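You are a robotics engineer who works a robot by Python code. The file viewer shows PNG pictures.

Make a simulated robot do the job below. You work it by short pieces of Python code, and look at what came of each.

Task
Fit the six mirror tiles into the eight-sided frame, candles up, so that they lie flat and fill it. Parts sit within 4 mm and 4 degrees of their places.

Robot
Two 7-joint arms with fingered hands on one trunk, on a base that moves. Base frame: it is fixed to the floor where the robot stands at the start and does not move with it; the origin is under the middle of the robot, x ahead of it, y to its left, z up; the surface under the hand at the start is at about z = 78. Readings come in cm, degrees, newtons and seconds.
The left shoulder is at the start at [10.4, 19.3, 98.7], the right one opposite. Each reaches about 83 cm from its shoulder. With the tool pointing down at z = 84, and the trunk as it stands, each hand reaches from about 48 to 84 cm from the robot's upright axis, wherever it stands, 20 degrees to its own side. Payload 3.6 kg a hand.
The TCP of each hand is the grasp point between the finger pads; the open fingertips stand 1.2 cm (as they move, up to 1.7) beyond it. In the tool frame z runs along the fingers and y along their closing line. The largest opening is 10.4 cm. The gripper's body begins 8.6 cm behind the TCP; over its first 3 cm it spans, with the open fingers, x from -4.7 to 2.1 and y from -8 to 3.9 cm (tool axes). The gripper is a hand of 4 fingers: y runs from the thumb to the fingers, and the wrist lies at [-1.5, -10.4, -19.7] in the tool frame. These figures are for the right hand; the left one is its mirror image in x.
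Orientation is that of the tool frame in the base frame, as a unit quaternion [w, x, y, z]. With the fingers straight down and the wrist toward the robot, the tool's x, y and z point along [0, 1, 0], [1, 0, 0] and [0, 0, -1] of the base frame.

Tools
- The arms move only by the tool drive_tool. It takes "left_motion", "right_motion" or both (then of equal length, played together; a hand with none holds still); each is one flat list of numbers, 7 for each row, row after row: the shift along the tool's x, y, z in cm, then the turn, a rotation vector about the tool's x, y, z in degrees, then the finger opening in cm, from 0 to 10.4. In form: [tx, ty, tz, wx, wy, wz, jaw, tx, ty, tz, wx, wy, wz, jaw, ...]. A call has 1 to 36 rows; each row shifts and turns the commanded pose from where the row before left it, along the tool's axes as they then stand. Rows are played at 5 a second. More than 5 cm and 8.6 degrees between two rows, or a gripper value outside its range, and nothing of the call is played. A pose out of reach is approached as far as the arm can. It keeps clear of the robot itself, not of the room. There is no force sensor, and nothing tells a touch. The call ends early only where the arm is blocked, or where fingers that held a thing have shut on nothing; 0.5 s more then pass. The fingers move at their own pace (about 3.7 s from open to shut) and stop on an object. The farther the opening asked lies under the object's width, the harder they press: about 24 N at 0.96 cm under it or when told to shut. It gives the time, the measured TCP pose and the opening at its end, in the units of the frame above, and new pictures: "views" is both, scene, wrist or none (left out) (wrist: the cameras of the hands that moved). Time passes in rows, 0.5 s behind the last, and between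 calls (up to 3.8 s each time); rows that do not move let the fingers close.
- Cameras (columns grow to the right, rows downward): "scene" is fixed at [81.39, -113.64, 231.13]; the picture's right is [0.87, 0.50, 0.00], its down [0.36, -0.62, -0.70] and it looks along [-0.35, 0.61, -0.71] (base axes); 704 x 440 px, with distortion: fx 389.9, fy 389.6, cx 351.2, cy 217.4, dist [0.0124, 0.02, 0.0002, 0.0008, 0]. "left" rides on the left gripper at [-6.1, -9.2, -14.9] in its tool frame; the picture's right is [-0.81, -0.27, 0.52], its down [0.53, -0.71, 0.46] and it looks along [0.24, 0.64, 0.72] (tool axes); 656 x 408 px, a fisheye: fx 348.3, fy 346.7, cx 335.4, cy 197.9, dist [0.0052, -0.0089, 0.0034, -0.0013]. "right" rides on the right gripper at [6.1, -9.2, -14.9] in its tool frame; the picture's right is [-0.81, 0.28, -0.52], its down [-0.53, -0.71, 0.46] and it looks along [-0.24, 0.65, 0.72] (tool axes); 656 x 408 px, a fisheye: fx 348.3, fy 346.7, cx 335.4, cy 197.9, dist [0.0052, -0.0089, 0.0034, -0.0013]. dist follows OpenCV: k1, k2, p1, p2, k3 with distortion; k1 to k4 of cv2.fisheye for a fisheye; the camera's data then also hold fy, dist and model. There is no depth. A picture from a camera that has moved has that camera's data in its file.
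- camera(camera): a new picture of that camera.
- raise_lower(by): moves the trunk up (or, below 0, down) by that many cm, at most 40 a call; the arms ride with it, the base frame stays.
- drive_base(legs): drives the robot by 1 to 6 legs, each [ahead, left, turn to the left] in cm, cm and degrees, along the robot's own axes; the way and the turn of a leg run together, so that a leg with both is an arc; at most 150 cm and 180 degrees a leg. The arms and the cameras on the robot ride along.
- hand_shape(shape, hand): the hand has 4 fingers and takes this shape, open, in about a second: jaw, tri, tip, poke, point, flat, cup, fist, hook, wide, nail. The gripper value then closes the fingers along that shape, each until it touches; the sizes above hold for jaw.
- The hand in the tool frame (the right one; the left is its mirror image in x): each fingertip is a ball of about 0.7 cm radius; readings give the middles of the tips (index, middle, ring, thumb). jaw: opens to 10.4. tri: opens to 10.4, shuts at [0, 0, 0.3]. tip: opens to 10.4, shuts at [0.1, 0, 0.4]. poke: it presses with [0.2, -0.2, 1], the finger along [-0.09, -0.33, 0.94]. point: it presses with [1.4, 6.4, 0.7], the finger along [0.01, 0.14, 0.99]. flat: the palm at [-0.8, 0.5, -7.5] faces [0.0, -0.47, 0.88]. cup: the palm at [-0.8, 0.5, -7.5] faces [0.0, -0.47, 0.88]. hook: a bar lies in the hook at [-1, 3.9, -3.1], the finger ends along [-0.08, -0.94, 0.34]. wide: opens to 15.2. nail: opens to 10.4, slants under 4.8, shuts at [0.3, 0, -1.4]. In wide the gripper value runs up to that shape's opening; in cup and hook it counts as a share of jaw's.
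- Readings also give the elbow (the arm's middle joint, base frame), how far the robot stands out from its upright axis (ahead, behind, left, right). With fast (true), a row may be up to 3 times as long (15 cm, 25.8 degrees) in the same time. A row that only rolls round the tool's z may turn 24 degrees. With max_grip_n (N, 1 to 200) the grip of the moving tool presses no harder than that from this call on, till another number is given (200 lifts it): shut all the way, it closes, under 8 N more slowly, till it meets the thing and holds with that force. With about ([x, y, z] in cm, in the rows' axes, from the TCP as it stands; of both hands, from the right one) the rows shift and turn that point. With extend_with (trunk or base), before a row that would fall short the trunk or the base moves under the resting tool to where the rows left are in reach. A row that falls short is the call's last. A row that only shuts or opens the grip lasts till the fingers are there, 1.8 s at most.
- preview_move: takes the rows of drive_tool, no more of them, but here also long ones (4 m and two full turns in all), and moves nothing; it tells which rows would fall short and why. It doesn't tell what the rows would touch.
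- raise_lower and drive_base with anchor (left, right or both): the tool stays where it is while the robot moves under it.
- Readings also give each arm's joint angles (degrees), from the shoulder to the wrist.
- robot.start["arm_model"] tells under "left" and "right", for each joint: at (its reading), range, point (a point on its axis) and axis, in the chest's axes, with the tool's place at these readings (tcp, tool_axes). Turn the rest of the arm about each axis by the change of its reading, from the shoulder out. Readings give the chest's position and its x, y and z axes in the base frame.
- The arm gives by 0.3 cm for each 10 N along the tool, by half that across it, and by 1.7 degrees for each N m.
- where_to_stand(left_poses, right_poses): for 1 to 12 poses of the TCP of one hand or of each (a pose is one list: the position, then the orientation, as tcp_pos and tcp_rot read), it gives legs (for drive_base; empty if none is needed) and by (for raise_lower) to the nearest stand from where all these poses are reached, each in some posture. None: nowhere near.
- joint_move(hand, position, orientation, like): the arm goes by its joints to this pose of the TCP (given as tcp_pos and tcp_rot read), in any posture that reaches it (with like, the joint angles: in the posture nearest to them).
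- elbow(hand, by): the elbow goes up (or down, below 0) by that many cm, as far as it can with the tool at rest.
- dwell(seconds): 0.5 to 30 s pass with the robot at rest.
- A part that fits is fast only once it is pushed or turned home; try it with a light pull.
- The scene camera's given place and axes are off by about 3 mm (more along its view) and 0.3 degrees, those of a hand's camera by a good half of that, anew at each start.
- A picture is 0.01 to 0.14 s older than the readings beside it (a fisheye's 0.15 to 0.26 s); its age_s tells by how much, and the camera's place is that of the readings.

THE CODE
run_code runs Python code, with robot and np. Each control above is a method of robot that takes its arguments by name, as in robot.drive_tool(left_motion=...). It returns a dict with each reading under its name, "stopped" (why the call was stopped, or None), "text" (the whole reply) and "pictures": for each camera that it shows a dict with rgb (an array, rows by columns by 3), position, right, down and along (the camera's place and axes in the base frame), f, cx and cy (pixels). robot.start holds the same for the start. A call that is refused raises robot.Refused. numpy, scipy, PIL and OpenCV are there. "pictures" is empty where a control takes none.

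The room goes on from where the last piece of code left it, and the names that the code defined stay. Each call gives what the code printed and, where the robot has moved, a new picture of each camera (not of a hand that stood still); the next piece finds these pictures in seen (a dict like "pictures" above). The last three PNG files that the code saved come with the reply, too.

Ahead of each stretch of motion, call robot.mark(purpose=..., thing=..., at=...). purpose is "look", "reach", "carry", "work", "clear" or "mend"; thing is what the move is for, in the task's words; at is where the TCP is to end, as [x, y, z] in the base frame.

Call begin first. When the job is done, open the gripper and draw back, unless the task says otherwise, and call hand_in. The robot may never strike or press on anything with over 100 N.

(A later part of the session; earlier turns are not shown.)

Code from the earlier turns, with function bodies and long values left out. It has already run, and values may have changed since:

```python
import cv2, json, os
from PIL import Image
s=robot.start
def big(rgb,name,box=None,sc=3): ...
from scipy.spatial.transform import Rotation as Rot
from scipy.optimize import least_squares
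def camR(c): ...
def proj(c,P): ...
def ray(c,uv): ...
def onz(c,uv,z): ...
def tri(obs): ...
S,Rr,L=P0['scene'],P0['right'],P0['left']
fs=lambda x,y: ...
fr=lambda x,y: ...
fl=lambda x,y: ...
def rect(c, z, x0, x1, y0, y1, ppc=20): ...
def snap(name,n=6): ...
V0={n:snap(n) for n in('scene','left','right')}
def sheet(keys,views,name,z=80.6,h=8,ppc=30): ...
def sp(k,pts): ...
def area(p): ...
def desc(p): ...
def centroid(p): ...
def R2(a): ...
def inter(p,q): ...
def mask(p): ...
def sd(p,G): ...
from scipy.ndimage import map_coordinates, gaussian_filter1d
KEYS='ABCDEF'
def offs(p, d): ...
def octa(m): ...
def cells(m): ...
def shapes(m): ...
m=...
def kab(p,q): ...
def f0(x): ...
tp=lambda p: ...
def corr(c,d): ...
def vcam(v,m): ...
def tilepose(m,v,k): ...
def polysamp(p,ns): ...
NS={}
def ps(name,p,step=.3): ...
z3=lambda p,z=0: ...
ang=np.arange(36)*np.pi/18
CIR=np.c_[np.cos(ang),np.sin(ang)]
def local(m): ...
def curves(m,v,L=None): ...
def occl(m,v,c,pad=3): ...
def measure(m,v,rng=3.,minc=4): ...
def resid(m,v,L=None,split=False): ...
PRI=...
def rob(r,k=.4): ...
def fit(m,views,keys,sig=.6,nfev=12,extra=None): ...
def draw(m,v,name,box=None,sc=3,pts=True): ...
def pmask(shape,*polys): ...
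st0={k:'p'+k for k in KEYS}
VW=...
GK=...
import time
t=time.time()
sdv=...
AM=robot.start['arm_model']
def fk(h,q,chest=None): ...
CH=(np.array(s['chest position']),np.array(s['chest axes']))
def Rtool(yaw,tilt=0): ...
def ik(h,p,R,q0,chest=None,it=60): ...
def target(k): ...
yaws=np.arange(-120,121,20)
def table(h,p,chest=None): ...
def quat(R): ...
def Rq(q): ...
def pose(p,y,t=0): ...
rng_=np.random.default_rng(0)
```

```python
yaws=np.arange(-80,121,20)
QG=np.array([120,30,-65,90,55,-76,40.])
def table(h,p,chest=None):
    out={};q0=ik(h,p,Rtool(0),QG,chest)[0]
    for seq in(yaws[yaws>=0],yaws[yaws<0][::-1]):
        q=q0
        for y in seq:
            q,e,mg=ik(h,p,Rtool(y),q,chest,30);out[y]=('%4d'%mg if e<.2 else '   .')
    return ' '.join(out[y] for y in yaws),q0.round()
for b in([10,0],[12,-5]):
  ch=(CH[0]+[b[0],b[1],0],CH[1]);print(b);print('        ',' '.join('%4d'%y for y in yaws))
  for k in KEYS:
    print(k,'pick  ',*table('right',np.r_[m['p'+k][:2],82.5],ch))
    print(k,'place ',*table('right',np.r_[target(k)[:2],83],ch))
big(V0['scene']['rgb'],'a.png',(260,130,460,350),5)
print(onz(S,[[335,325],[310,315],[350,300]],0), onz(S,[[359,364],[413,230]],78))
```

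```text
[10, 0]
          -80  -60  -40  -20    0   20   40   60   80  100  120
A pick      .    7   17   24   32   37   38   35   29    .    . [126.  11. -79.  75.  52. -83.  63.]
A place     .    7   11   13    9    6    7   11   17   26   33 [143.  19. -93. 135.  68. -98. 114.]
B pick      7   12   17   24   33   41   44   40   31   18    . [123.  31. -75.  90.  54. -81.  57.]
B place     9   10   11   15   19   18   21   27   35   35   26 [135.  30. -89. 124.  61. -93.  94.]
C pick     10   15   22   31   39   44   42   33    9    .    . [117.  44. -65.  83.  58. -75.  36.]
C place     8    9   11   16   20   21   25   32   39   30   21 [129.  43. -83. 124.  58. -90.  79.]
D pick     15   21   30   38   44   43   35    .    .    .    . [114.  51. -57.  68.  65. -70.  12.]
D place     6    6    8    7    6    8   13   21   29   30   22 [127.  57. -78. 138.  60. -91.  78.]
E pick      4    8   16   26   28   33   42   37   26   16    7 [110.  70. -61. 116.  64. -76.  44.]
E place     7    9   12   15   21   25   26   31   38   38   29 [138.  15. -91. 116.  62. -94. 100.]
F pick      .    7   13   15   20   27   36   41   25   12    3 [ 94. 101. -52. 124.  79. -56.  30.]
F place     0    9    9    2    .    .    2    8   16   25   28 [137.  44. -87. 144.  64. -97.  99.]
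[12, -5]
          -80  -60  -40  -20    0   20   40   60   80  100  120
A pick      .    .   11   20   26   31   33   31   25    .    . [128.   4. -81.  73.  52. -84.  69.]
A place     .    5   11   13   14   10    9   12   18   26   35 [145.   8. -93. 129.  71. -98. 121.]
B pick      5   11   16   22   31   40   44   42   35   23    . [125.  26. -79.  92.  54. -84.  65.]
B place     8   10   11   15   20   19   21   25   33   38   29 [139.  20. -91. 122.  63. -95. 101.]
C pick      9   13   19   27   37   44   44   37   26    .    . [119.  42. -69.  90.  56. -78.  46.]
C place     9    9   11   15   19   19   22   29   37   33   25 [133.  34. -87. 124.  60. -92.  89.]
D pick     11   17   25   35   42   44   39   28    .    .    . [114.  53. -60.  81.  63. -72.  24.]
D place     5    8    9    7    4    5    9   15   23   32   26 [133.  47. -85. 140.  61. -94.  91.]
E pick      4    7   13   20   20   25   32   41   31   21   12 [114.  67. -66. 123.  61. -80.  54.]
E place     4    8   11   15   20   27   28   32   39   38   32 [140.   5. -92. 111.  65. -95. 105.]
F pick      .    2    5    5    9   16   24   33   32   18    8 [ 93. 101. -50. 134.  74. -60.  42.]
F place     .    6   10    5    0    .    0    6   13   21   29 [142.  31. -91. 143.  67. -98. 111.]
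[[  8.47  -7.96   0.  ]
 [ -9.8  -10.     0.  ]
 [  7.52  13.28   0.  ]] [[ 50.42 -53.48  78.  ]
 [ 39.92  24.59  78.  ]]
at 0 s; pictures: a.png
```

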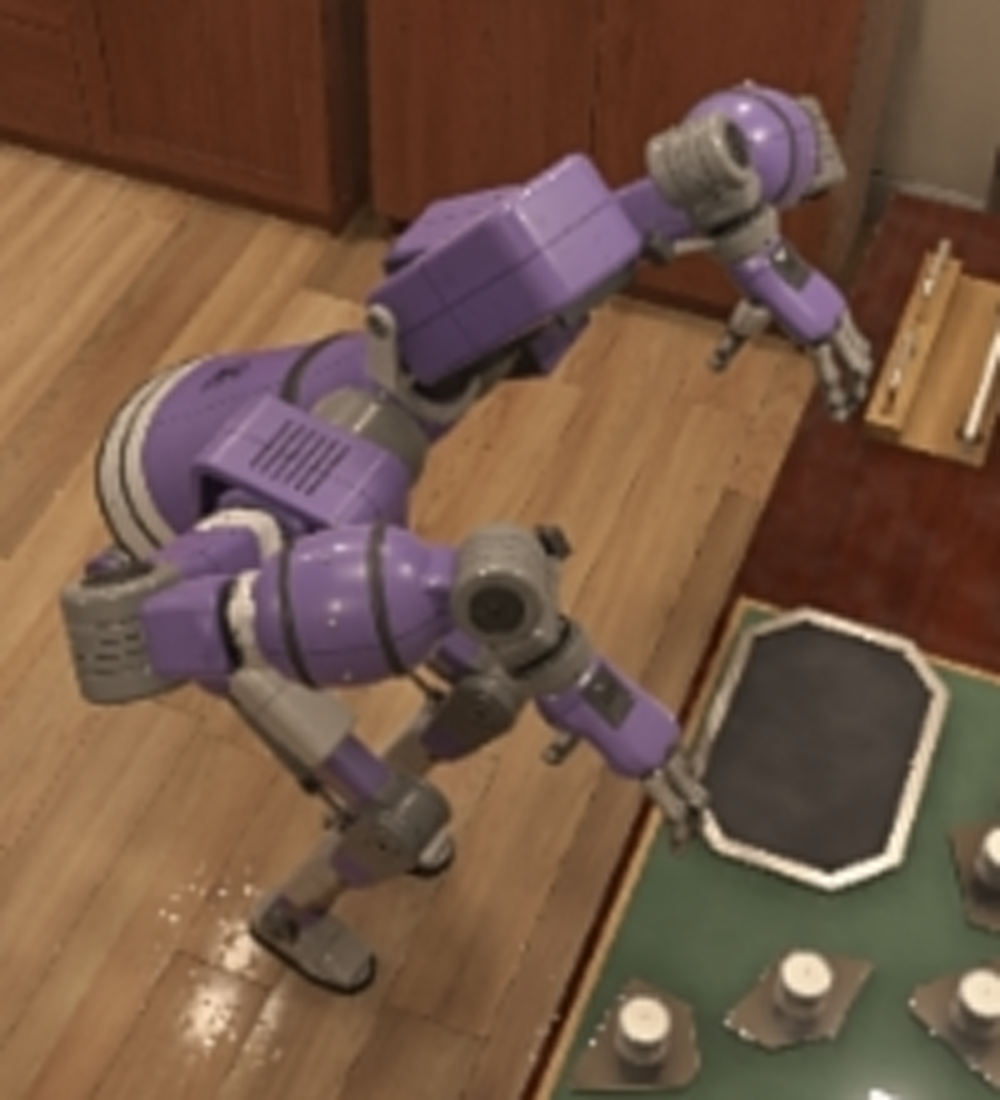

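```python
robot.mark(purpose='reach',thing='mirror tiles (step up to the table)',at=[51.6,7.5,110.6])
r=robot.drive_base(legs=[[7,0,0]]);print(r['text']);last=r
```

```text
clock: 1.3
left_tcp_pos: [51.58, 7.42, 110.61]
left_tcp_rot: [0.0, 0.707, 0.707, 0.0]
left_width: 10.4
left_shape: jaw
left_fingertips: [[-0.66, 5.9, 0.32], [1.15, 5.82, 0.4], [2.68, 6.02, -0.03], [0.01, -5.92, 0.11]]
left_joint angles: [160.1, 31.2, -62.2, 105.9, 92.3, -115.2, 74.0]
left_elbow: [40.78, 33.36, 114.15]
right_tcp_pos: [56.65, -32.69, 103.52]
right_tcp_rot: [0.0, 0.707, 0.707, 0.0]
right_width: 10.36
right_shape: jaw
right_fingertips: [[0.71, 5.86, 0.27], [-1.11, 5.87, 0.41], [-2.89, 5.9, 0.04], [-0.05, -5.85, 0.11]]
right_joint angles: [35.0, 119.0, 30.5, 106.5, 107.8, -71.4, 30.7]
right_elbow: [20.91, -45.88, 115.17]
trunk travel left (down, up): [-21.5, 32.2]
robot x, y, heading: [6.7, 0.13, -0.1]
stands out: [57.2, 29.5, 40.4, 53.5]
chest position: [15.84, 0.01, 99.88]
chest axes: [[0.7808, 0.0, -0.6248], [0.0, 1.0, 0.0], [0.6248, 0.0, 0.7808]]
at 1 s; pictures: scene, right, left
```

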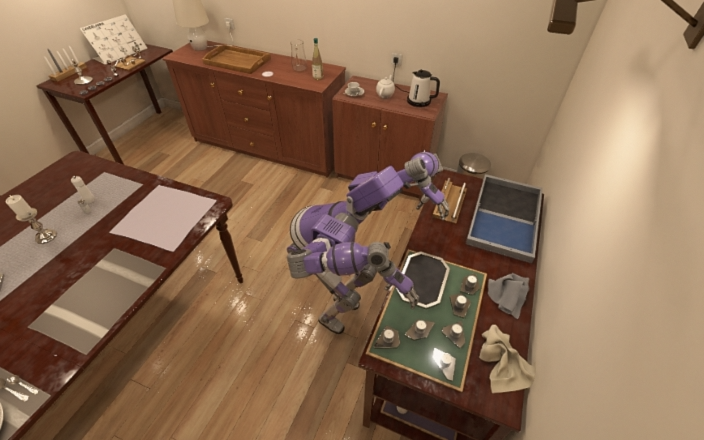

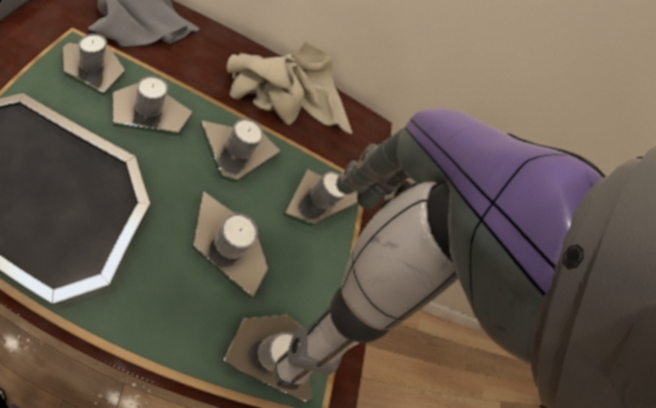

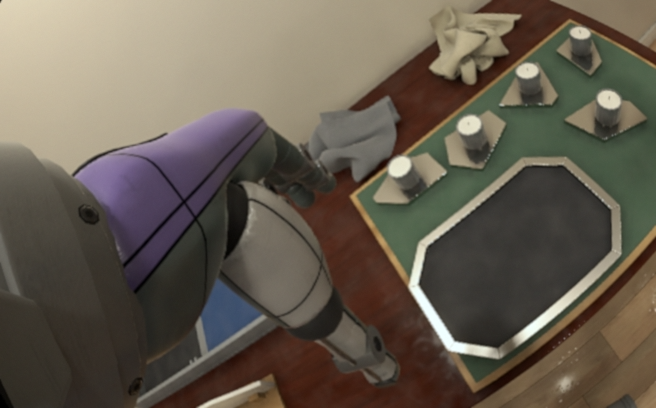

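```python
CH=(np.array(last['chest position']),np.array(last['chest axes']))
MASK={'left':VW[1]['mask'],'right':VW[2]['mask'],'scene':VW[0]['mask']*0}
ST=dict(st0);nv=[0]
def vkey(v):
    v['key']='v%d'%nv[0];nv[0]+=1;m[v['key']]=np.zeros(6);PRI[v['key']]=(0,np.array([.08,.08,.08,.08,.08,.08]))
vkey(VW[1]);vkey(VW[2])
def addview(cam,mask=None,n=5,**kw):
    v=dict(cam=cam,c=snap(cam,n),st=dict(ST),mask=MASK[cam] if mask is None else mask,read=last,**kw)
    if cam!='scene': vkey(v)
    return v
def stats(v): print(v['cam'],v.get('key'),m.get(v.get('key')),{n:(len(r),round(float(np.median(r)),2),round(float(r.std()),2)) for n,r in resid(m,v,split=True).items()})
VW+=[addview('left'),addview('right')]
def refit(rngs=(3,1.5),more=[],new=None):
    for rng in rngs:
        for v in (new or VW): measure(m,v,rng if v['cam']!='scene' else min(rng,1.5))
        sdv=fit(m,VW,GK+[v['key'] for v in VW if 'key' in v]+more,nfev=6)
    return sdv
sdv=refit()
for k in GK: print(k,m[k],sdv[k])
for v in VW: stats(v)

def rows_from(p0,R0,poses,jaws):
    out=[];p,R=np.array(p0,float),R0
    for (p1,R1),j in zip(poses,jaws):
        out+=list(R.T@(p1-p))+list(np.degrees(Rot.from_matrix(R.T@R1).as_rotvec()))+[j];p,R=np.array(p1,float),R1
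    return [float(a) for a in out]
from scipy.spatial.transform import Slerp
def bez(ctrl,R0,R1,step=3.5,dstep=7.,rs=(0,1)):
    ctrl=np.array(ctrl,float);t=np.linspace(0,1,200)[:,None];P=[c+0*t for c in ctrl]
    while len(P)>1: P=[a*(1-t)+b*t for a,b in zip(P,P[1:])]
    P=P[0];sl=np.r_[0,np.cumsum(np.linalg.norm(np.diff(P,axis=0),axis=1))]
    an=np.degrees(Rot.from_matrix(R0.T@R1).magnitude());n=int(np.ceil(max(sl[-1]/step,an/dstep/(rs[1]-rs[0]),1)*1.25))
    u=np.arange(1,n+1)/n;u=.5*u+.5*(3*u*u-2*u**3);sl_=Slerp([0,1],Rot.from_matrix([R0,R1]))
    return [(np.array([np.interp(a*sl[-1],sl,P[:,i]) for i in range(3)]),sl_(np.clip((a-rs[0])/(rs[1]-rs[0]),0,1)).as_matrix()) for a in u]
CMD={'left':(np.array([51.55,7.48,110.62]),Rtool(0)),'right':(np.array([56.55,-32.65,103.58]),Rtool(0))}
pA=np.r_[m['pA'][:2],88]
path=bez([CMD['left'][0],pA+[-3,0,8],pA],Rtool(0),Rtool(-30))
path2=path+[(pA-[0,0,5.5],Rtool(-30)),(pA,Rtool(-30)),(np.r_[target('A')[:2],86],Rtool(-30)),(np.r_[target('A')[:2],83],Rtool(-30)),(np.r_[target('A')[:2],90],Rtool(-30)),(np.array([60,26,94]),Rtool(-50))]
print(robot.preview_move(left_motion=rows_from(*CMD['left'],path2,[7]*len(path2)))['text'])
```

```text
oct [13.52  8.82  4.01] [0.06 0.04 0.03]
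bp [ 5.12  0.56  3.68  4.49  1.34 -3.41] [0.05 0.07 0.09 0.11 0.06 0.06]
ip [-0.41  6.52 -3.14  1.47  0.17 -3.11 -0.24 -5.34] [0.04 0.05 0.03 0.05 0.05 0.06 0.05 0.05]
fr [57.24 -4.19  7.29] [0.14 0.13 0.12]
rim [0.05 1.43] [0.04 0.03]
zf [80.44] [0.2]
zt [79.99] [0.2]
hc [3.92] [0.03]
rw [1.88] [0.01]
mat [ 66.61 -17.38   7.29  18.6   28.61  78.92] [0.15 0.13 0.11 0.07 0.1  0.21]
c_scene [ 0.01 -0.04 -0.04 -0.27  0.01  0.02] [0.26 0.26 0.53 0.08 0.09 0.12]
c_left [-0.1   0.11  0.13 -0.07  0.15  0.02] [0.12 0.12 0.11 0.09 0.08 0.09]
c_right [ 0.18  0.08 -0.03 -0.01 -0.06 -0.05] [0.12 0.12 0.12 0.09 0.08 0.09]
b_scene [0.11] [0.04]
b_left [0.09] [0.06]
b_right [0.13] [0.07]
pA [77.33  3.71  7.13] [0.18 0.15 0.39]
pB [ 76.67  -8.98 -82.61] [0.18 0.13 0.46]
pC [ 79.54 -23.26  27.57] [0.19 0.13 0.43]
pD [ 80.18 -37.4  -32.66] [0.19 0.15 0.64]
pE [ 66.08 -29.07 -92.93] [0.15 0.13 0.3 ]
pF [ 56.25 -39.43  -3.13] [0.14 0.15 0.55]
oA [0.02 0.01] [0.03 0.03]
oB [0.01 0.01] [0.02 0.03]
oC [-0.01  0.  ] [0.03 0.03]
oD [ 0.03 -0.  ] [0.04 0.03]
oE [-0. -0.] [0.02 0.02]
oF [-0.   -0.02] [0.03 0.05]
scene None None {'tA': (27, -0.21, 0.36), 'wA': (36, -0.03, 0.09), 'tB': (51, -0.13, 0.48), 'wB': (36, 0.07, 0.09), 'tC': (45, -0.15, 0.28), 'wC': (36, 0.15, 0.09), 'tD': (34, -0.15, 0.16), 'wD': (22, 0.55, 0.28), 'tE': (63, -0.07, 0.29), 'wE': (36, 0.06, 0.08), 'tF': (58, 0.04, 0.24), 'wF': (36, -0.0, 0.09), 'fi': (106, -0.07, 0.08), 'fo': (111, -0.07, 0.25), 'mat': (158, -0.03, 0.27)}
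left v0 [-0.01 -0.    0.11 -0.03  0.02  0.04] {'tA': (54, 0.07, 0.15), 'wA': (36, 0.09, 0.28), 'tB': (56, -0.03, 0.13), 'wB': (36, -0.06, 0.12), 'tC': (52, 0.05, 0.13), 'wC': (36, 0.02, 0.19), 'tD': (30, 0.04, 0.1), 'wD': (36, -0.05, 0.15), 'tE': (61, 0.01, 0.14), 'wE': (36, -0.02, 0.12), 'tF': (22, -0.03, 0.1), 'wF': (1, 0.12, 0.0), 'fi': (116, 0.08, 0.23), 'fo': (132, 0.01, 0.12), 'mat': (117, 0.05, 0.1)}
right v1 [ 0.05 -0.01  0.14 -0.02  0.02  0.01] {'tA': (47, 0.02, 0.18), 'wA': (36, 0.03, 0.22), 'tB': (59, 0.05, 0.14), 'wB': (36, -0.03, 0.18), 'tC': (62, 0.01, 0.1), 'wC': (36, 0.05, 0.3), 'tD': (32, 0.07, 0.1), 'wD': (24, -0.1, 0.22), 'tE': (69, 0.08, 0.21), 'wE': (36, 0.05, 0.19), 'tF': (48, -0.02, 0.3), 'wF': (33, -0.08, 0.15), 'fi': (83, 0.42, 0.26), 'fo': (87, 0.01, 0.12), 'mat': (83, 0.02, 0.13)}
left v2 [-0.02  0.04 -0.08  0.01  0.02 -0.03] {'tA': (55, -0.01, 0.2), 'wA': (36, 0.11, 0.3), 'tB': (61, -0.05, 0.16), 'wB': (36, 0.04, 0.2), 'tC': (49, -0.02, 0.14), 'wC': (36, -0.07, 0.19), 'tD': (39, 0.08, 0.11), 'wD': (36, -0.07, 0.17), 'tE': (60, -0.01, 0.15), 'wE': (36, -0.04, 0.09), 'fi': (126, -0.01, 0.2), 'fo': (143, -0.02, 0.12), 'mat': (109, -0.02, 0.11)}
right v3 [ 0.    0.03 -0.15  0.02 -0.04 -0.02] {'tA': (49, -0.01, 0.2), 'wA': (36, 0.11, 0.29), 'tB': (60, -0.02, 0.11), 'wB': (36, 0.02, 0.12), 'tC': (69, -0.02, 0.15), 'wC': (36, 0.0, 0.22), 'tD': (56, -0.09, 0.11), 'wD': (19, -0.06, 0.19), 'tE': (76, -0.04, 0.17), 'wE': (36, -0.1, 0.23), 'tF': (55, 0.08, 0.31), 'wF': (13, -0.04, 0.13), 'fi': (51, 0.18, 0.16), 'fo': (60, 0.06, 0.06), 'mat': (87, -0.01, 0.1)}
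every row is in reach
left fingertips at the last pose, as now bent (base frame): [[63.3, 21.1, 93.7], [64.6, 22.2, 93.6], [65.9, 23.1, 94.0], [56.2, 30.5, 93.8]]
at 1 s; pictures: scene
```

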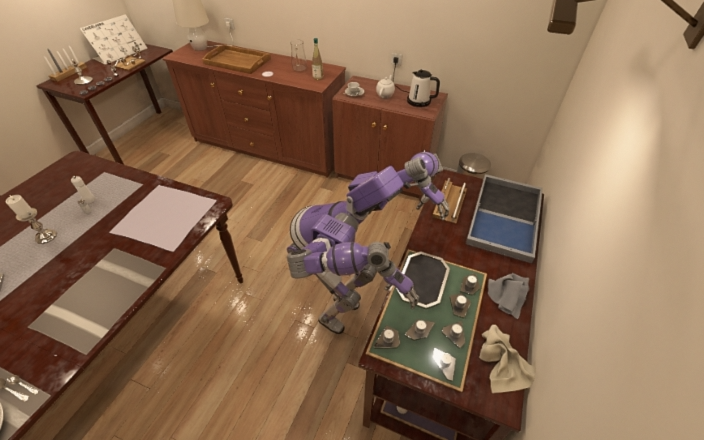

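```python
JAW={'left':10.4,'right':10.4}
def brief(r,h):
    print('t',r['clock'],'stopped',r['stopped'],'| pos',r[h+'_tcp_pos'],'cmd',CMD[h][0],'rot err',np.degrees(Rot.from_matrix(Rq(r[h+'_tcp_rot'])@CMD[h][1].T).as_rotvec()),'w',r[h+'_width'])
    print('  tips',r[h+'_fingertips'],'q',r[h+'_joint angles'],'elbow',r[h+'_elbow'],'chest',r['chest position'])
def go(h,path,jaw=None,**kw):
    global last
    jaws=[JAW[h] if jaw is None else jaw]*len(path) if not isinstance(jaw,list) else jaw
    r=robot.drive_tool(**{h+'_motion':rows_from(*CMD[h],path,jaws)},**kw);last=r
    CMD[h]=(np.array(path[-1][0],float),path[-1][1]);JAW[h]=jaws[-1];brief(r,h)
    if r['stopped']: print(r['text']);raise RuntimeError('stopped')
    return r
robot.mark(purpose='reach',thing='mirror tile at the far left, by its candle',at=[77.3,3.7,82.5])
last=robot.hand_shape(shape='tri',hand='left');brief(last,'left')
go('left',path,6.8);
```

```text
t 2.2 stopped None | pos [51.57, 7.43, 110.64] cmd [ 51.55   7.48 110.62] rot err [0.   0.   0.08] w 10.22
  tips [[-0.83, 5.76, 0.22], [0.92, 5.83, 0.43], [2.39, -0.74, -5.11], [0.0, -5.98, 0.14]] q [160.1, 31.2, -62.2, 105.9, 92.3, -115.2, 74.0] elbow [40.78, 33.36, 114.15] chest [15.83, 0.01, 99.89]
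t 5.3 stopped None | pos [77.27, 3.68, 87.91] cmd [77.33  3.71 88.  ] rot err [-0.06  0.1  -0.25] w 6.74
  tips [[-0.94, 4.07, 0.42], [0.91, 4.17, 0.41], [2.46, -0.68, -5.49], [0.07, -4.23, 0.22]] q [129.5, 21.2, -72.2, 67.5, 74.0, -71.0, 15.4] elbow [47.5, 27.96, 99.48] chest [15.91, -0.01, 99.64]
at 5 s; pictures: scene, left
```

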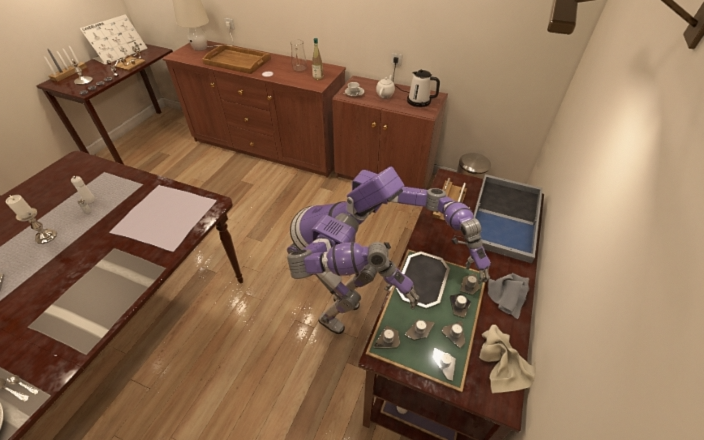

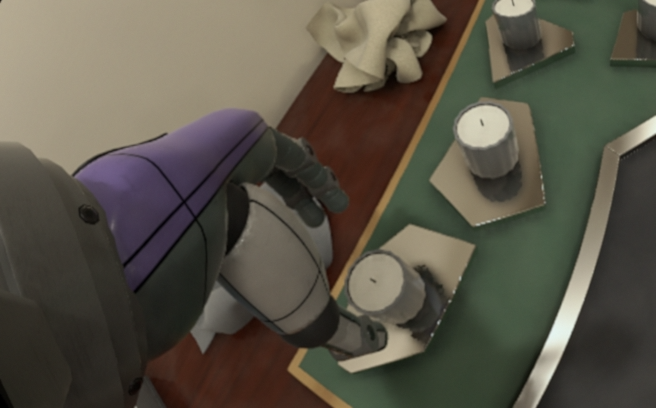

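```python
ML=pmask((408,656),[(0,100),(270,105),(315,140),(352,195),(352,212),(332,225),(335,295),(390,320),(390,352),(338,368),(300,352),(150,380),(170,408),(0,408)])
v=addview('left',ML);VW.append(v)
for vv in VW:
    if 'key' in vv: PRI[vv['key']]=(0,np.array([.1,.1,.1,.1,.1,.1]))
for rng in(6,3):
    measure(m,v,rng);fit(m,[v],[v['key']])
sdv=refit((2,1.5))
for k in GK[:-6]: print(k,m[k],sdv[k])
for vv in VW[1:]: print(m[vv['key']])
stats(v)
draw(m,v,'a.png',(280,0,656,408),3);big(v['c']['rgb'],'b.png',(320,80,560,380),4)
```

```text
oct [13.44  8.75  3.99] [0.04 0.03 0.02]
bp [ 5.09  0.61  3.48  4.37  1.36 -3.38] [0.05 0.04 0.06 0.11 0.04 0.05]
ip [-0.42  6.5  -3.12  1.47  0.13 -3.07 -0.2  -5.33] [0.03 0.04 0.02 0.03 0.03 0.04 0.04 0.05]
fr [57.17 -4.18  7.27] [0.12 0.12 0.11]
rim [0.14 1.45] [0.02 0.02]
zf [80.53] [0.16]
zt [80.08] [0.16]
hc [3.93] [0.02]
rw [1.84] [0.01]
mat [ 66.51 -17.35   7.28  18.58  28.57  79.05] [0.12 0.12 0.1  0.05 0.08 0.17]
c_scene [ 0.02 -0.05  0.32 -0.26  0.01  0.03] [0.26 0.26 0.43 0.08 0.09 0.12]
c_left [-0.12  0.11  0.13 -0.08  0.15  0.01] [0.12 0.12 0.11 0.08 0.08 0.09]
c_right [ 0.14  0.07 -0.07 -0.   -0.07 -0.04] [0.11 0.11 0.11 0.09 0.09 0.09]
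b_scene [0.18] [0.04]
b_left [0.23] [0.04]
b_right [0.31] [0.04]
pA [77.22  3.7   7.4 ] [0.14 0.14 0.28]
pB [ 76.55  -8.96 -82.63] [0.14 0.12 0.33]
pC [ 79.38 -23.22  26.7 ] [0.14 0.12 0.24]
pD [ 80.07 -37.33 -33.05] [0.15 0.13 0.65]
pE [ 66.   -29.02 -92.74] [0.12 0.11 0.25]
pF [ 56.2  -39.39  -2.98] [0.12 0.13 0.51]
[ 0.    0.01  0.11 -0.01  0.05  0.05]
[ 0.06 -0.01  0.15 -0.02  0.01  0.01]
[-0.    0.06 -0.09  0.04  0.04 -0.02]
[ 0.01  0.04 -0.18  0.01 -0.04 -0.03]
[-0.05 -0.02  0.04 -0.06 -0.02 -0.03]
left v4 [-0.05 -0.02  0.04 -0.06 -0.02 -0.03] {'tA': (66, 0.03, 0.33), 'wA': (32, -0.13, 0.17), 'tB': (84, 0.05, 0.27), 'wB': (36, -0.2, 0.24), 'tC': (59, 0.01, 0.27), 'wC': (18, -0.32, 0.25), 'tE': (33, 0.31, 0.36), 'fi': (34, -0.3, 0.12), 'fo': (42, -0.11, 0.13), 'mat': (38, -0.06, 0.14)}
at 5 s; pictures: a.png, b.png
```

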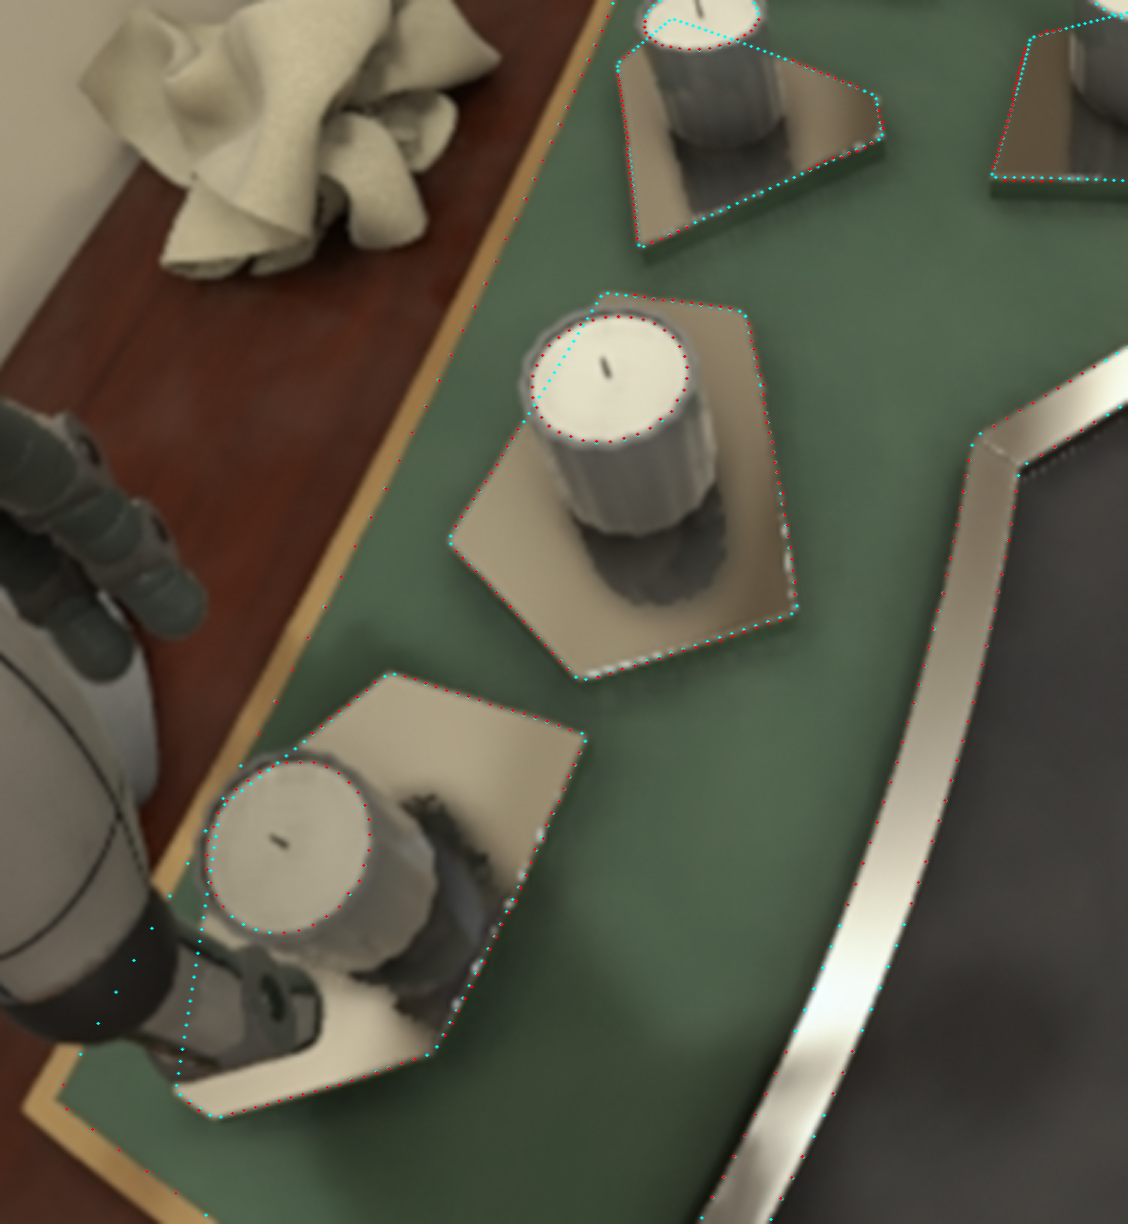

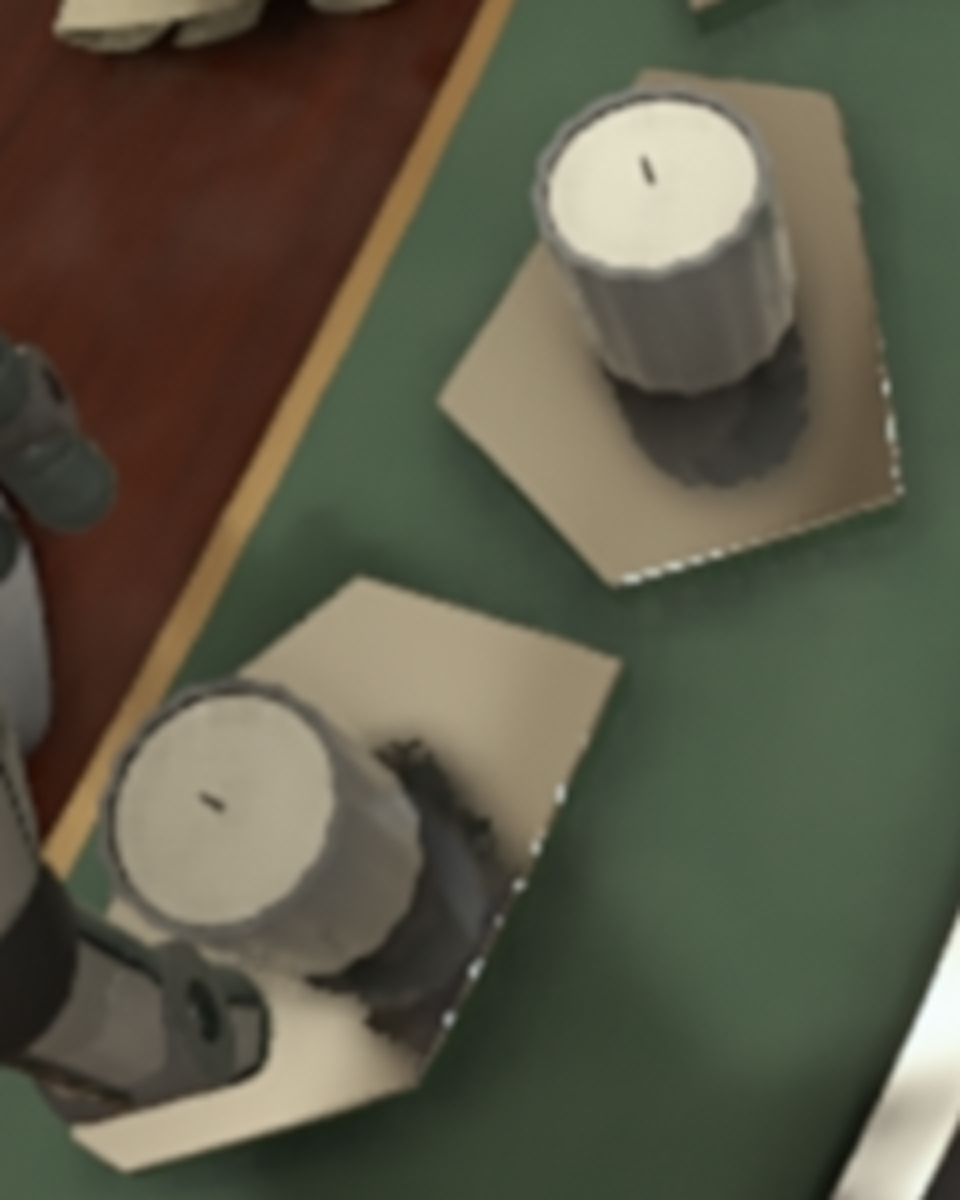

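```python
def line(h,p,R=None,step=2.):
    p0,R0=CMD[h];return bez([p0,p],R0,R0 if R is None else R,step)
go('left',line('left',np.r_[m['pA'][:2],82.35]),5.8)
go('left',[CMD['left']]*2,2.5,max_grip_n=15);
```

```text
t 6.5 stopped None | pos [77.29, 3.7, 82.43] cmd [77.22  3.7  82.35] rot err [-0.06  0.1  -0.1 ] w 5.81
  tips [[-0.92, 3.64, 0.43], [0.94, 3.59, 0.42], [2.46, -0.68, -5.49], [-0.13, -3.73, 0.37]] q [123.7, 22.5, -74.4, 69.9, 70.7, -65.6, 17.0] elbow [47.15, 28.58, 97.1] chest [15.84, -0.01, 99.91]
t 8.0 stopped None | pos [77.28, 3.72, 82.44] cmd [77.22  3.7  82.35] rot err [-0.06  0.1  -0.1 ] w 3.52
  tips [[-0.96, 2.4, 0.43], [0.91, 2.22, 0.36], [2.43, -0.64, -6.22], [-0.04, -2.61, 0.26]] q [123.7, 22.5, -74.3, 69.9, 70.7, -65.6, 17.0] elbow [47.15, 28.58, 97.1] chest [15.83, -0.01, 99.91]
at 8 s; pictures: scene, left
```

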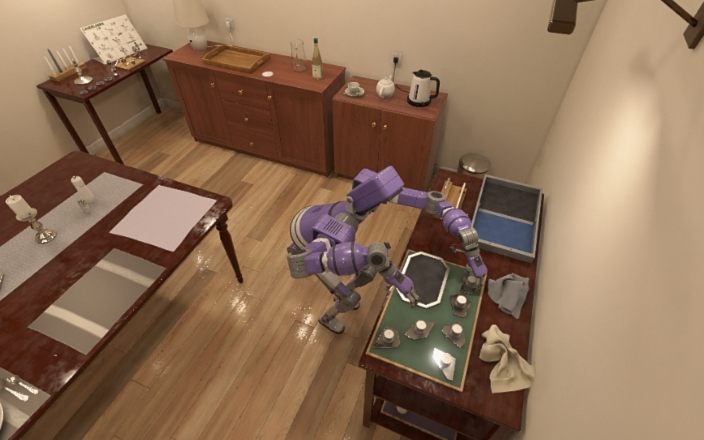

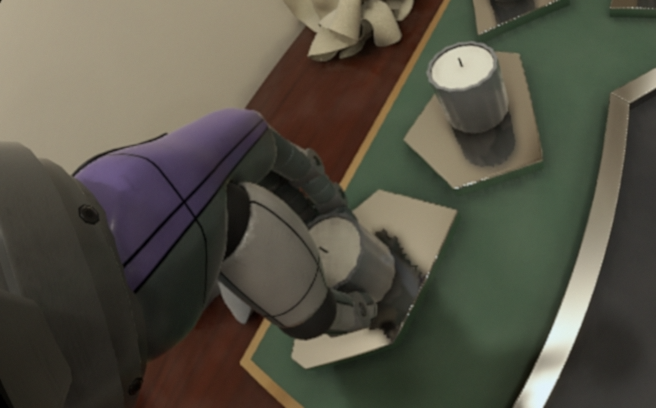

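```python
MLG=pmask((408,656),[(0,100),(270,105),(322,148),(350,195),(360,222),(335,220),(316,232),(333,285),(378,290),(384,330),(300,345),(270,322),(235,325),(150,380),(170,408),(0,408)])
import inspect
_measure=measure
GAM=[1.0]
def measure(m,v,rng=3.,minc=4):
    c=v['c']
    if 'raw' not in c: c['raw']=c['rgbf']
    c['rgbf']=228*(c['raw']/228)**GAM[0]
    _measure(m,v,rng,minc if GAM[0]==1 else minc*.5)
m['gA']=np.r_[m['pA'],m['zt'],0,0];ST['A']='gA'
v=addview('left',MLG)
for rng in(8,4,2):
    measure(m,v,rng);sd_=fit(m,[v],[v['key'],'gA'])
print(m['gA'],sd_['gA']);stats(v);vg=v
import copy
for g in(1.0,1.6,2.2):
    GAM[0]=g;sdv=refit((1.5,))
    print(g,[round(float(np.mean(rob(resid(m,vv))**2)**.5),3) for vv in VW],[(k,m[k]) for k in('oct','rim','zt','zf','hc','rw','b_scene','b_left','b_right')])
draw(m,v,'a.png',(280,0,656,408),3)
```

```text
[77.24  3.7   7.91 80.07  0.07  0.03] [0.02 0.02 0.23 0.04 0.19 0.21]
left v5 [-0.22  0.06  0.14 -0.07  0.   -0.08] {'tA': (59, -0.04, 0.39), 'wA': (12, 0.07, 0.35), 'tB': (77, 0.01, 0.38), 'wB': (36, -0.25, 0.37), 'tC': (20, -0.07, 0.23), 'tE': (6, 0.54, 0.1), 'fi': (30, -0.35, 0.17), 'fo': (39, -0.16, 0.21), 'mat': (29, -0.26, 0.17)}
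1.0 [0.144, 0.113, 0.137, 0.124, 0.132, 0.193] [('oct', array([13.44,  8.75,  3.99])), ('rim', array([0.14, 1.45])), ('zt', array([80.08])), ('zf', array([80.53])), ('hc', array([3.93])), ('rw', array([1.84])), ('b_scene', array([0.18])), ('b_left', array([0.23])), ('b_right', array([0.31]))]
1.6 [0.142, 0.104, 0.125, 0.116, 0.122, 0.192] [('oct', array([13.44,  8.75,  3.99])), ('rim', array([0.15, 1.44])), ('zt', array([80.11])), ('zf', array([80.55])), ('hc', array([3.92])), ('rw', array([1.84])), ('b_scene', array([0.11])), ('b_left', array([0.08])), ('b_right', array([0.12]))]
2.2 [0.143, 0.104, 0.12, 0.115, 0.121, 0.197] [('oct', array([13.44,  8.75,  3.99])), ('rim', array([0.16, 1.44])), ('zt', array([80.13])), ('zf', array([80.57])), ('hc', array([3.92])), ('rw', array([1.84])), ('b_scene', array([0.04])), ('b_left', array([-0.05])), ('b_right', array([-0.04]))]
at 8 s; pictures: a.png
```

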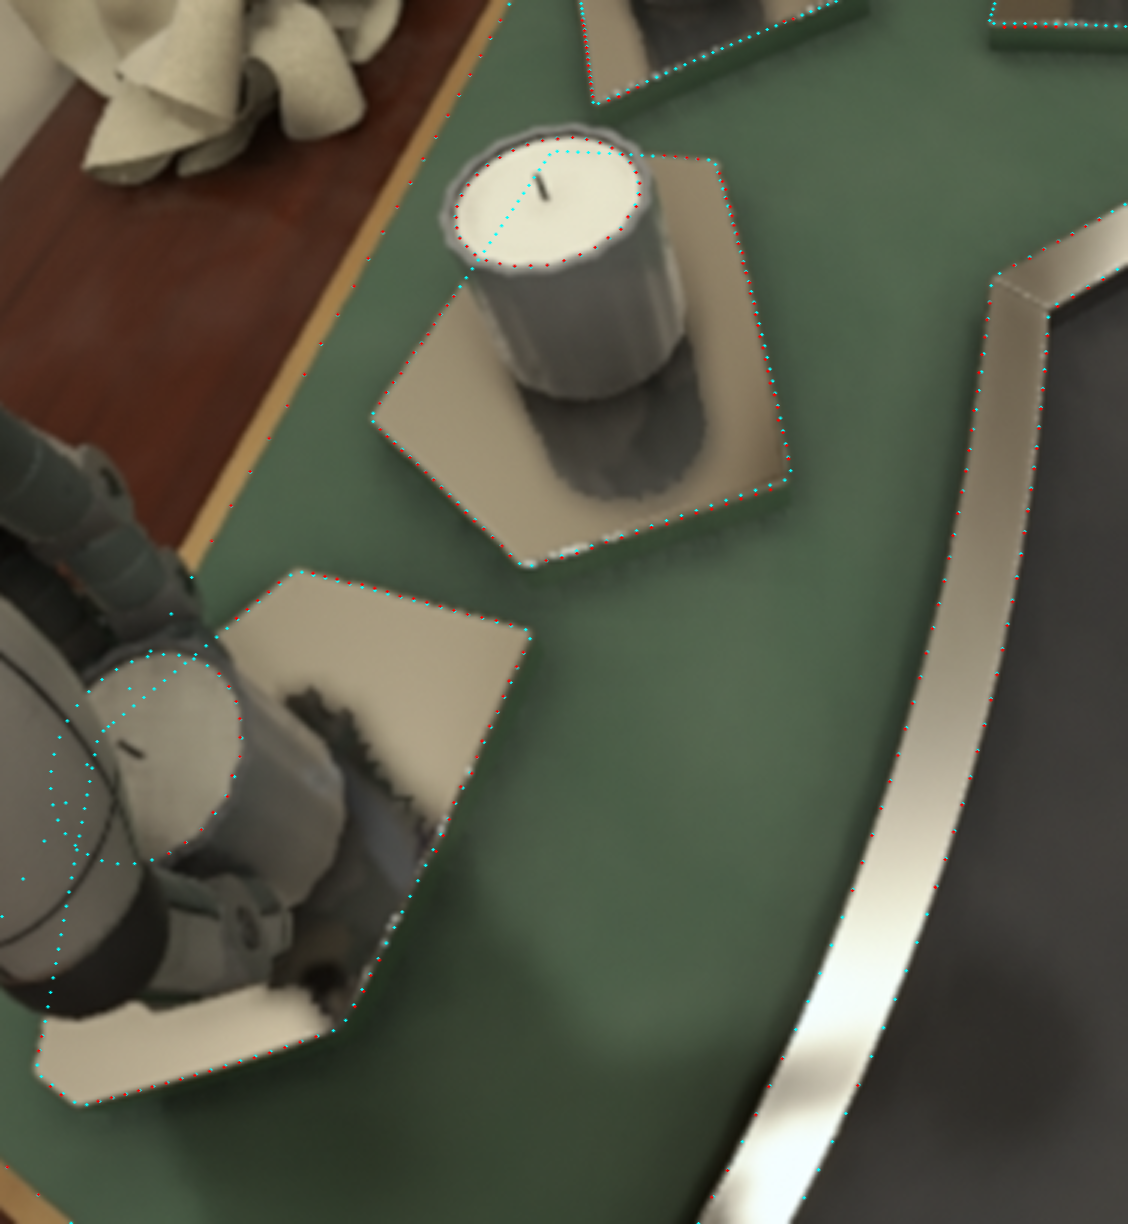

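```python
GAM[0]=2.0
VW.append(vg);XK=['gA']
def P6(p):
    return Rot.from_rotvec(np.radians([p[4],p[5],0])).as_matrix()@Rot.from_euler('z',p[2],degrees=True).as_matrix(),np.r_[p[:2],p[3]]
def handfor(h,cur,goal,base=None):
    Rc,tc=P6(cur);Rg,tg=P6(goal);D=Rg@Rc.T;p,R=base or CMD[h]
    return tg+D@(p-tc),D@R
def carry(h,k,cur,ztop=82.15,up=7,up2=None,rs=(.15,.85)):
    p1,R1=handfor(h,cur,np.r_[target(k),ztop,0,0]);p0,R0=CMD[h]
    return bez([p0,p0+[0,0,up],p0+[0,0,up],p1+[0,0,(up2 or up)-2],p1+[0,0,(up2 or up)-2],p1],R0,R1,3.,7.,rs)
path=carry('left','A',np.r_[m['gA'][:4],0,0],up=5)
robot.mark(purpose='carry',thing='mirror tile into the near-left corner of the frame',at=[float(a) for a in path[-1][0]-[0,0,1.6]])
go('left',path);
```

```text
t 11.1 stopped None | pos [51.36, 1.94, 84.27] cmd [51.33  1.96 84.43] rot err [-0.1  -0.06 -0.28] w 3.46
  tips [[-0.96, 2.4, 0.43], [0.93, 2.3, 0.39], [2.55, -0.53, -6.46], [-0.04, -2.61, 0.26]] q [125.5, 39.6, -74.5, 135.2, 64.7, -84.6, 63.5] elbow [43.37, 37.03, 98.07] chest [15.8, -0.04, 99.98]
at 11 s; pictures: scene, left
```

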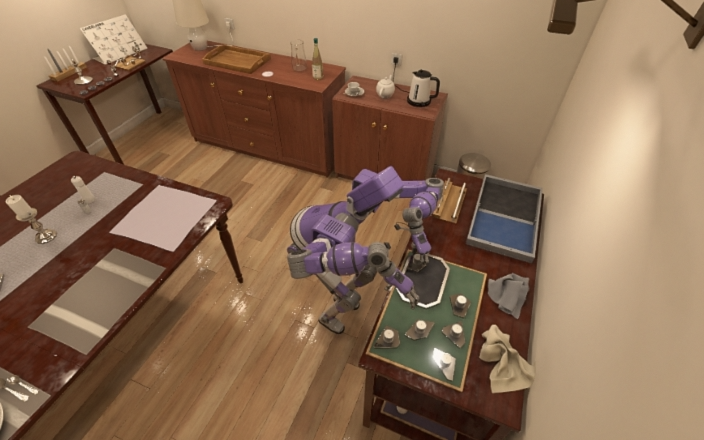

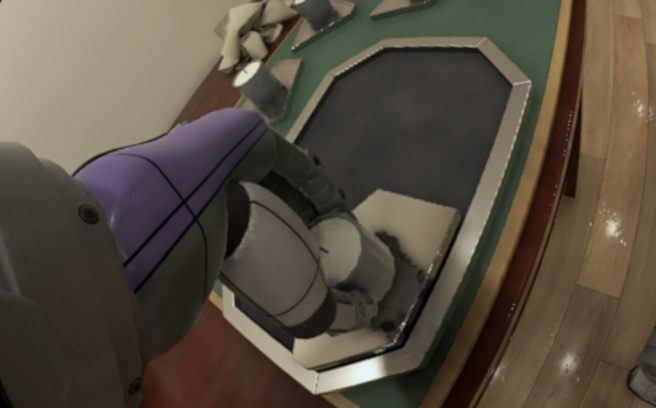

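```python
m['hA']=np.r_[target('A'),82.1,0,0];ST['A']='hA'
v=addview('left',MLG)
for rng in(6,3,2):
    measure(m,v,rng);sd_=fit(m,[v],[v['key'],'hA'])
print(m['hA'],sd_['hA'],target('A'));stats(v)
VW.append(v);XK+=['hA']
sdv=refit((2,1.5),XK)
for k in GK[:-6]+XK: print(k,m[k],sdv[k])
for vv in VW[1:]: print(m[vv['key']])
print('target',target('A'));stats(v)
draw(m,v,'a.png',(200,0,600,408),3);big(v['c']['rgb'],'b.png',(280,20,560,400),4)
```

```text
[51.27  1.88  7.57 81.93 -0.1  -0.5 ] [0.03 0.02 0.26 0.05 0.21 0.23] [51.34  1.96  7.27]
left v6 [-0.1   0.1  -0.   -0.07  0.02  0.03] {'tA': (58, 0.07, 0.65), 'wA': (12, 0.0, 0.29), 'tB': (31, 0.11, 0.19), 'wB': (36, -0.18, 0.24), 'tC': (33, 0.02, 0.32), 'tE': (22, 0.2, 0.17), 'fi': (111, 0.27, 0.35), 'fo': (132, 0.05, 0.23), 'mat': (45, 0.28, 0.22)}
oct [13.4   8.73  3.97] [0.03 0.02 0.02]
bp [ 5.08  0.62  3.47  4.39  1.4  -3.36] [0.04 0.04 0.06 0.1  0.03 0.04]
ip [-0.43  6.49 -3.13  1.48  0.09 -3.05 -0.2  -5.31] [0.03 0.03 0.02 0.03 0.03 0.03 0.04 0.05]
fr [57.07 -4.22  7.29] [0.1 0.1 0.1]
rim [0.17 1.44] [0.02 0.01]
zf [80.62] [0.13]
zt [80.18] [0.14]
hc [3.92] [0.02]
rw [1.83] [0.01]
mat [ 66.41 -17.36   7.29  18.54  28.52  79.11] [0.11 0.1  0.09 0.04 0.06 0.14]
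c_scene [ 0.01 -0.11  0.59 -0.28 -0.    0.01] [0.25 0.25 0.36 0.08 0.08 0.11]
c_left [-0.15  0.17  0.1  -0.08  0.19 -0.02] [0.11 0.11 0.11 0.07 0.07 0.08]
c_right [ 0.13  0.13 -0.1   0.04 -0.07 -0.05] [0.11 0.11 0.11 0.09 0.08 0.09]
b_scene [0.08] [0.03]
b_left [0.01] [0.04]
b_right [0.04] [0.04]
pA [77.07  3.65  7.53] [0.12 0.12 0.26]
pB [ 76.41  -8.99 -82.57] [0.12 0.11 0.3 ]
pC [ 79.23 -23.22  26.82] [0.12 0.11 0.22]
pD [ 79.93 -37.3  -32.92] [0.13 0.12 0.65]
pE [ 65.89 -29.   -92.68] [0.11 0.1  0.24]
pF [ 56.12 -39.35  -2.67] [0.11 0.11 0.51]
gA [77.09  3.64  8.06 80.15  0.11 -0.  ] [0.13 0.12 0.3  0.14 0.24 0.26]
hA [51.17  1.84  7.73 81.96 -0.12 -0.49] [0.11 0.11 0.32 0.14 0.25 0.28]
[0.06 0.01 0.12 0.02 0.04 0.06]
[ 0.05  0.    0.15 -0.01  0.01  0.  ]
[ 0.06  0.07 -0.1   0.05  0.03 -0.01]
[ 0.    0.06 -0.19  0.02 -0.04 -0.03]
[ 0.05 -0.07 -0.02 -0.03 -0.02 -0.02]
[-0.13 -0.    0.07 -0.03  0.02 -0.06]
[-0.02  0.04 -0.04 -0.02  0.    0.04]
target [51.24  1.91  7.29]
left v6 [-0.02  0.04 -0.04 -0.02  0.    0.04] {'tA': (56, 0.01, 0.56), 'wA': (12, -0.01, 0.29), 'tB': (31, 0.05, 0.17), 'wB': (36, -0.23, 0.23), 'tC': (34, -0.02, 0.31), 'tE': (22, 0.11, 0.16), 'fi': (111, 0.22, 0.33), 'fo': (132, 0.05, 0.23), 'mat': (45, 0.19, 0.23)}
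at 11 s; pictures: a.png, b.png
```

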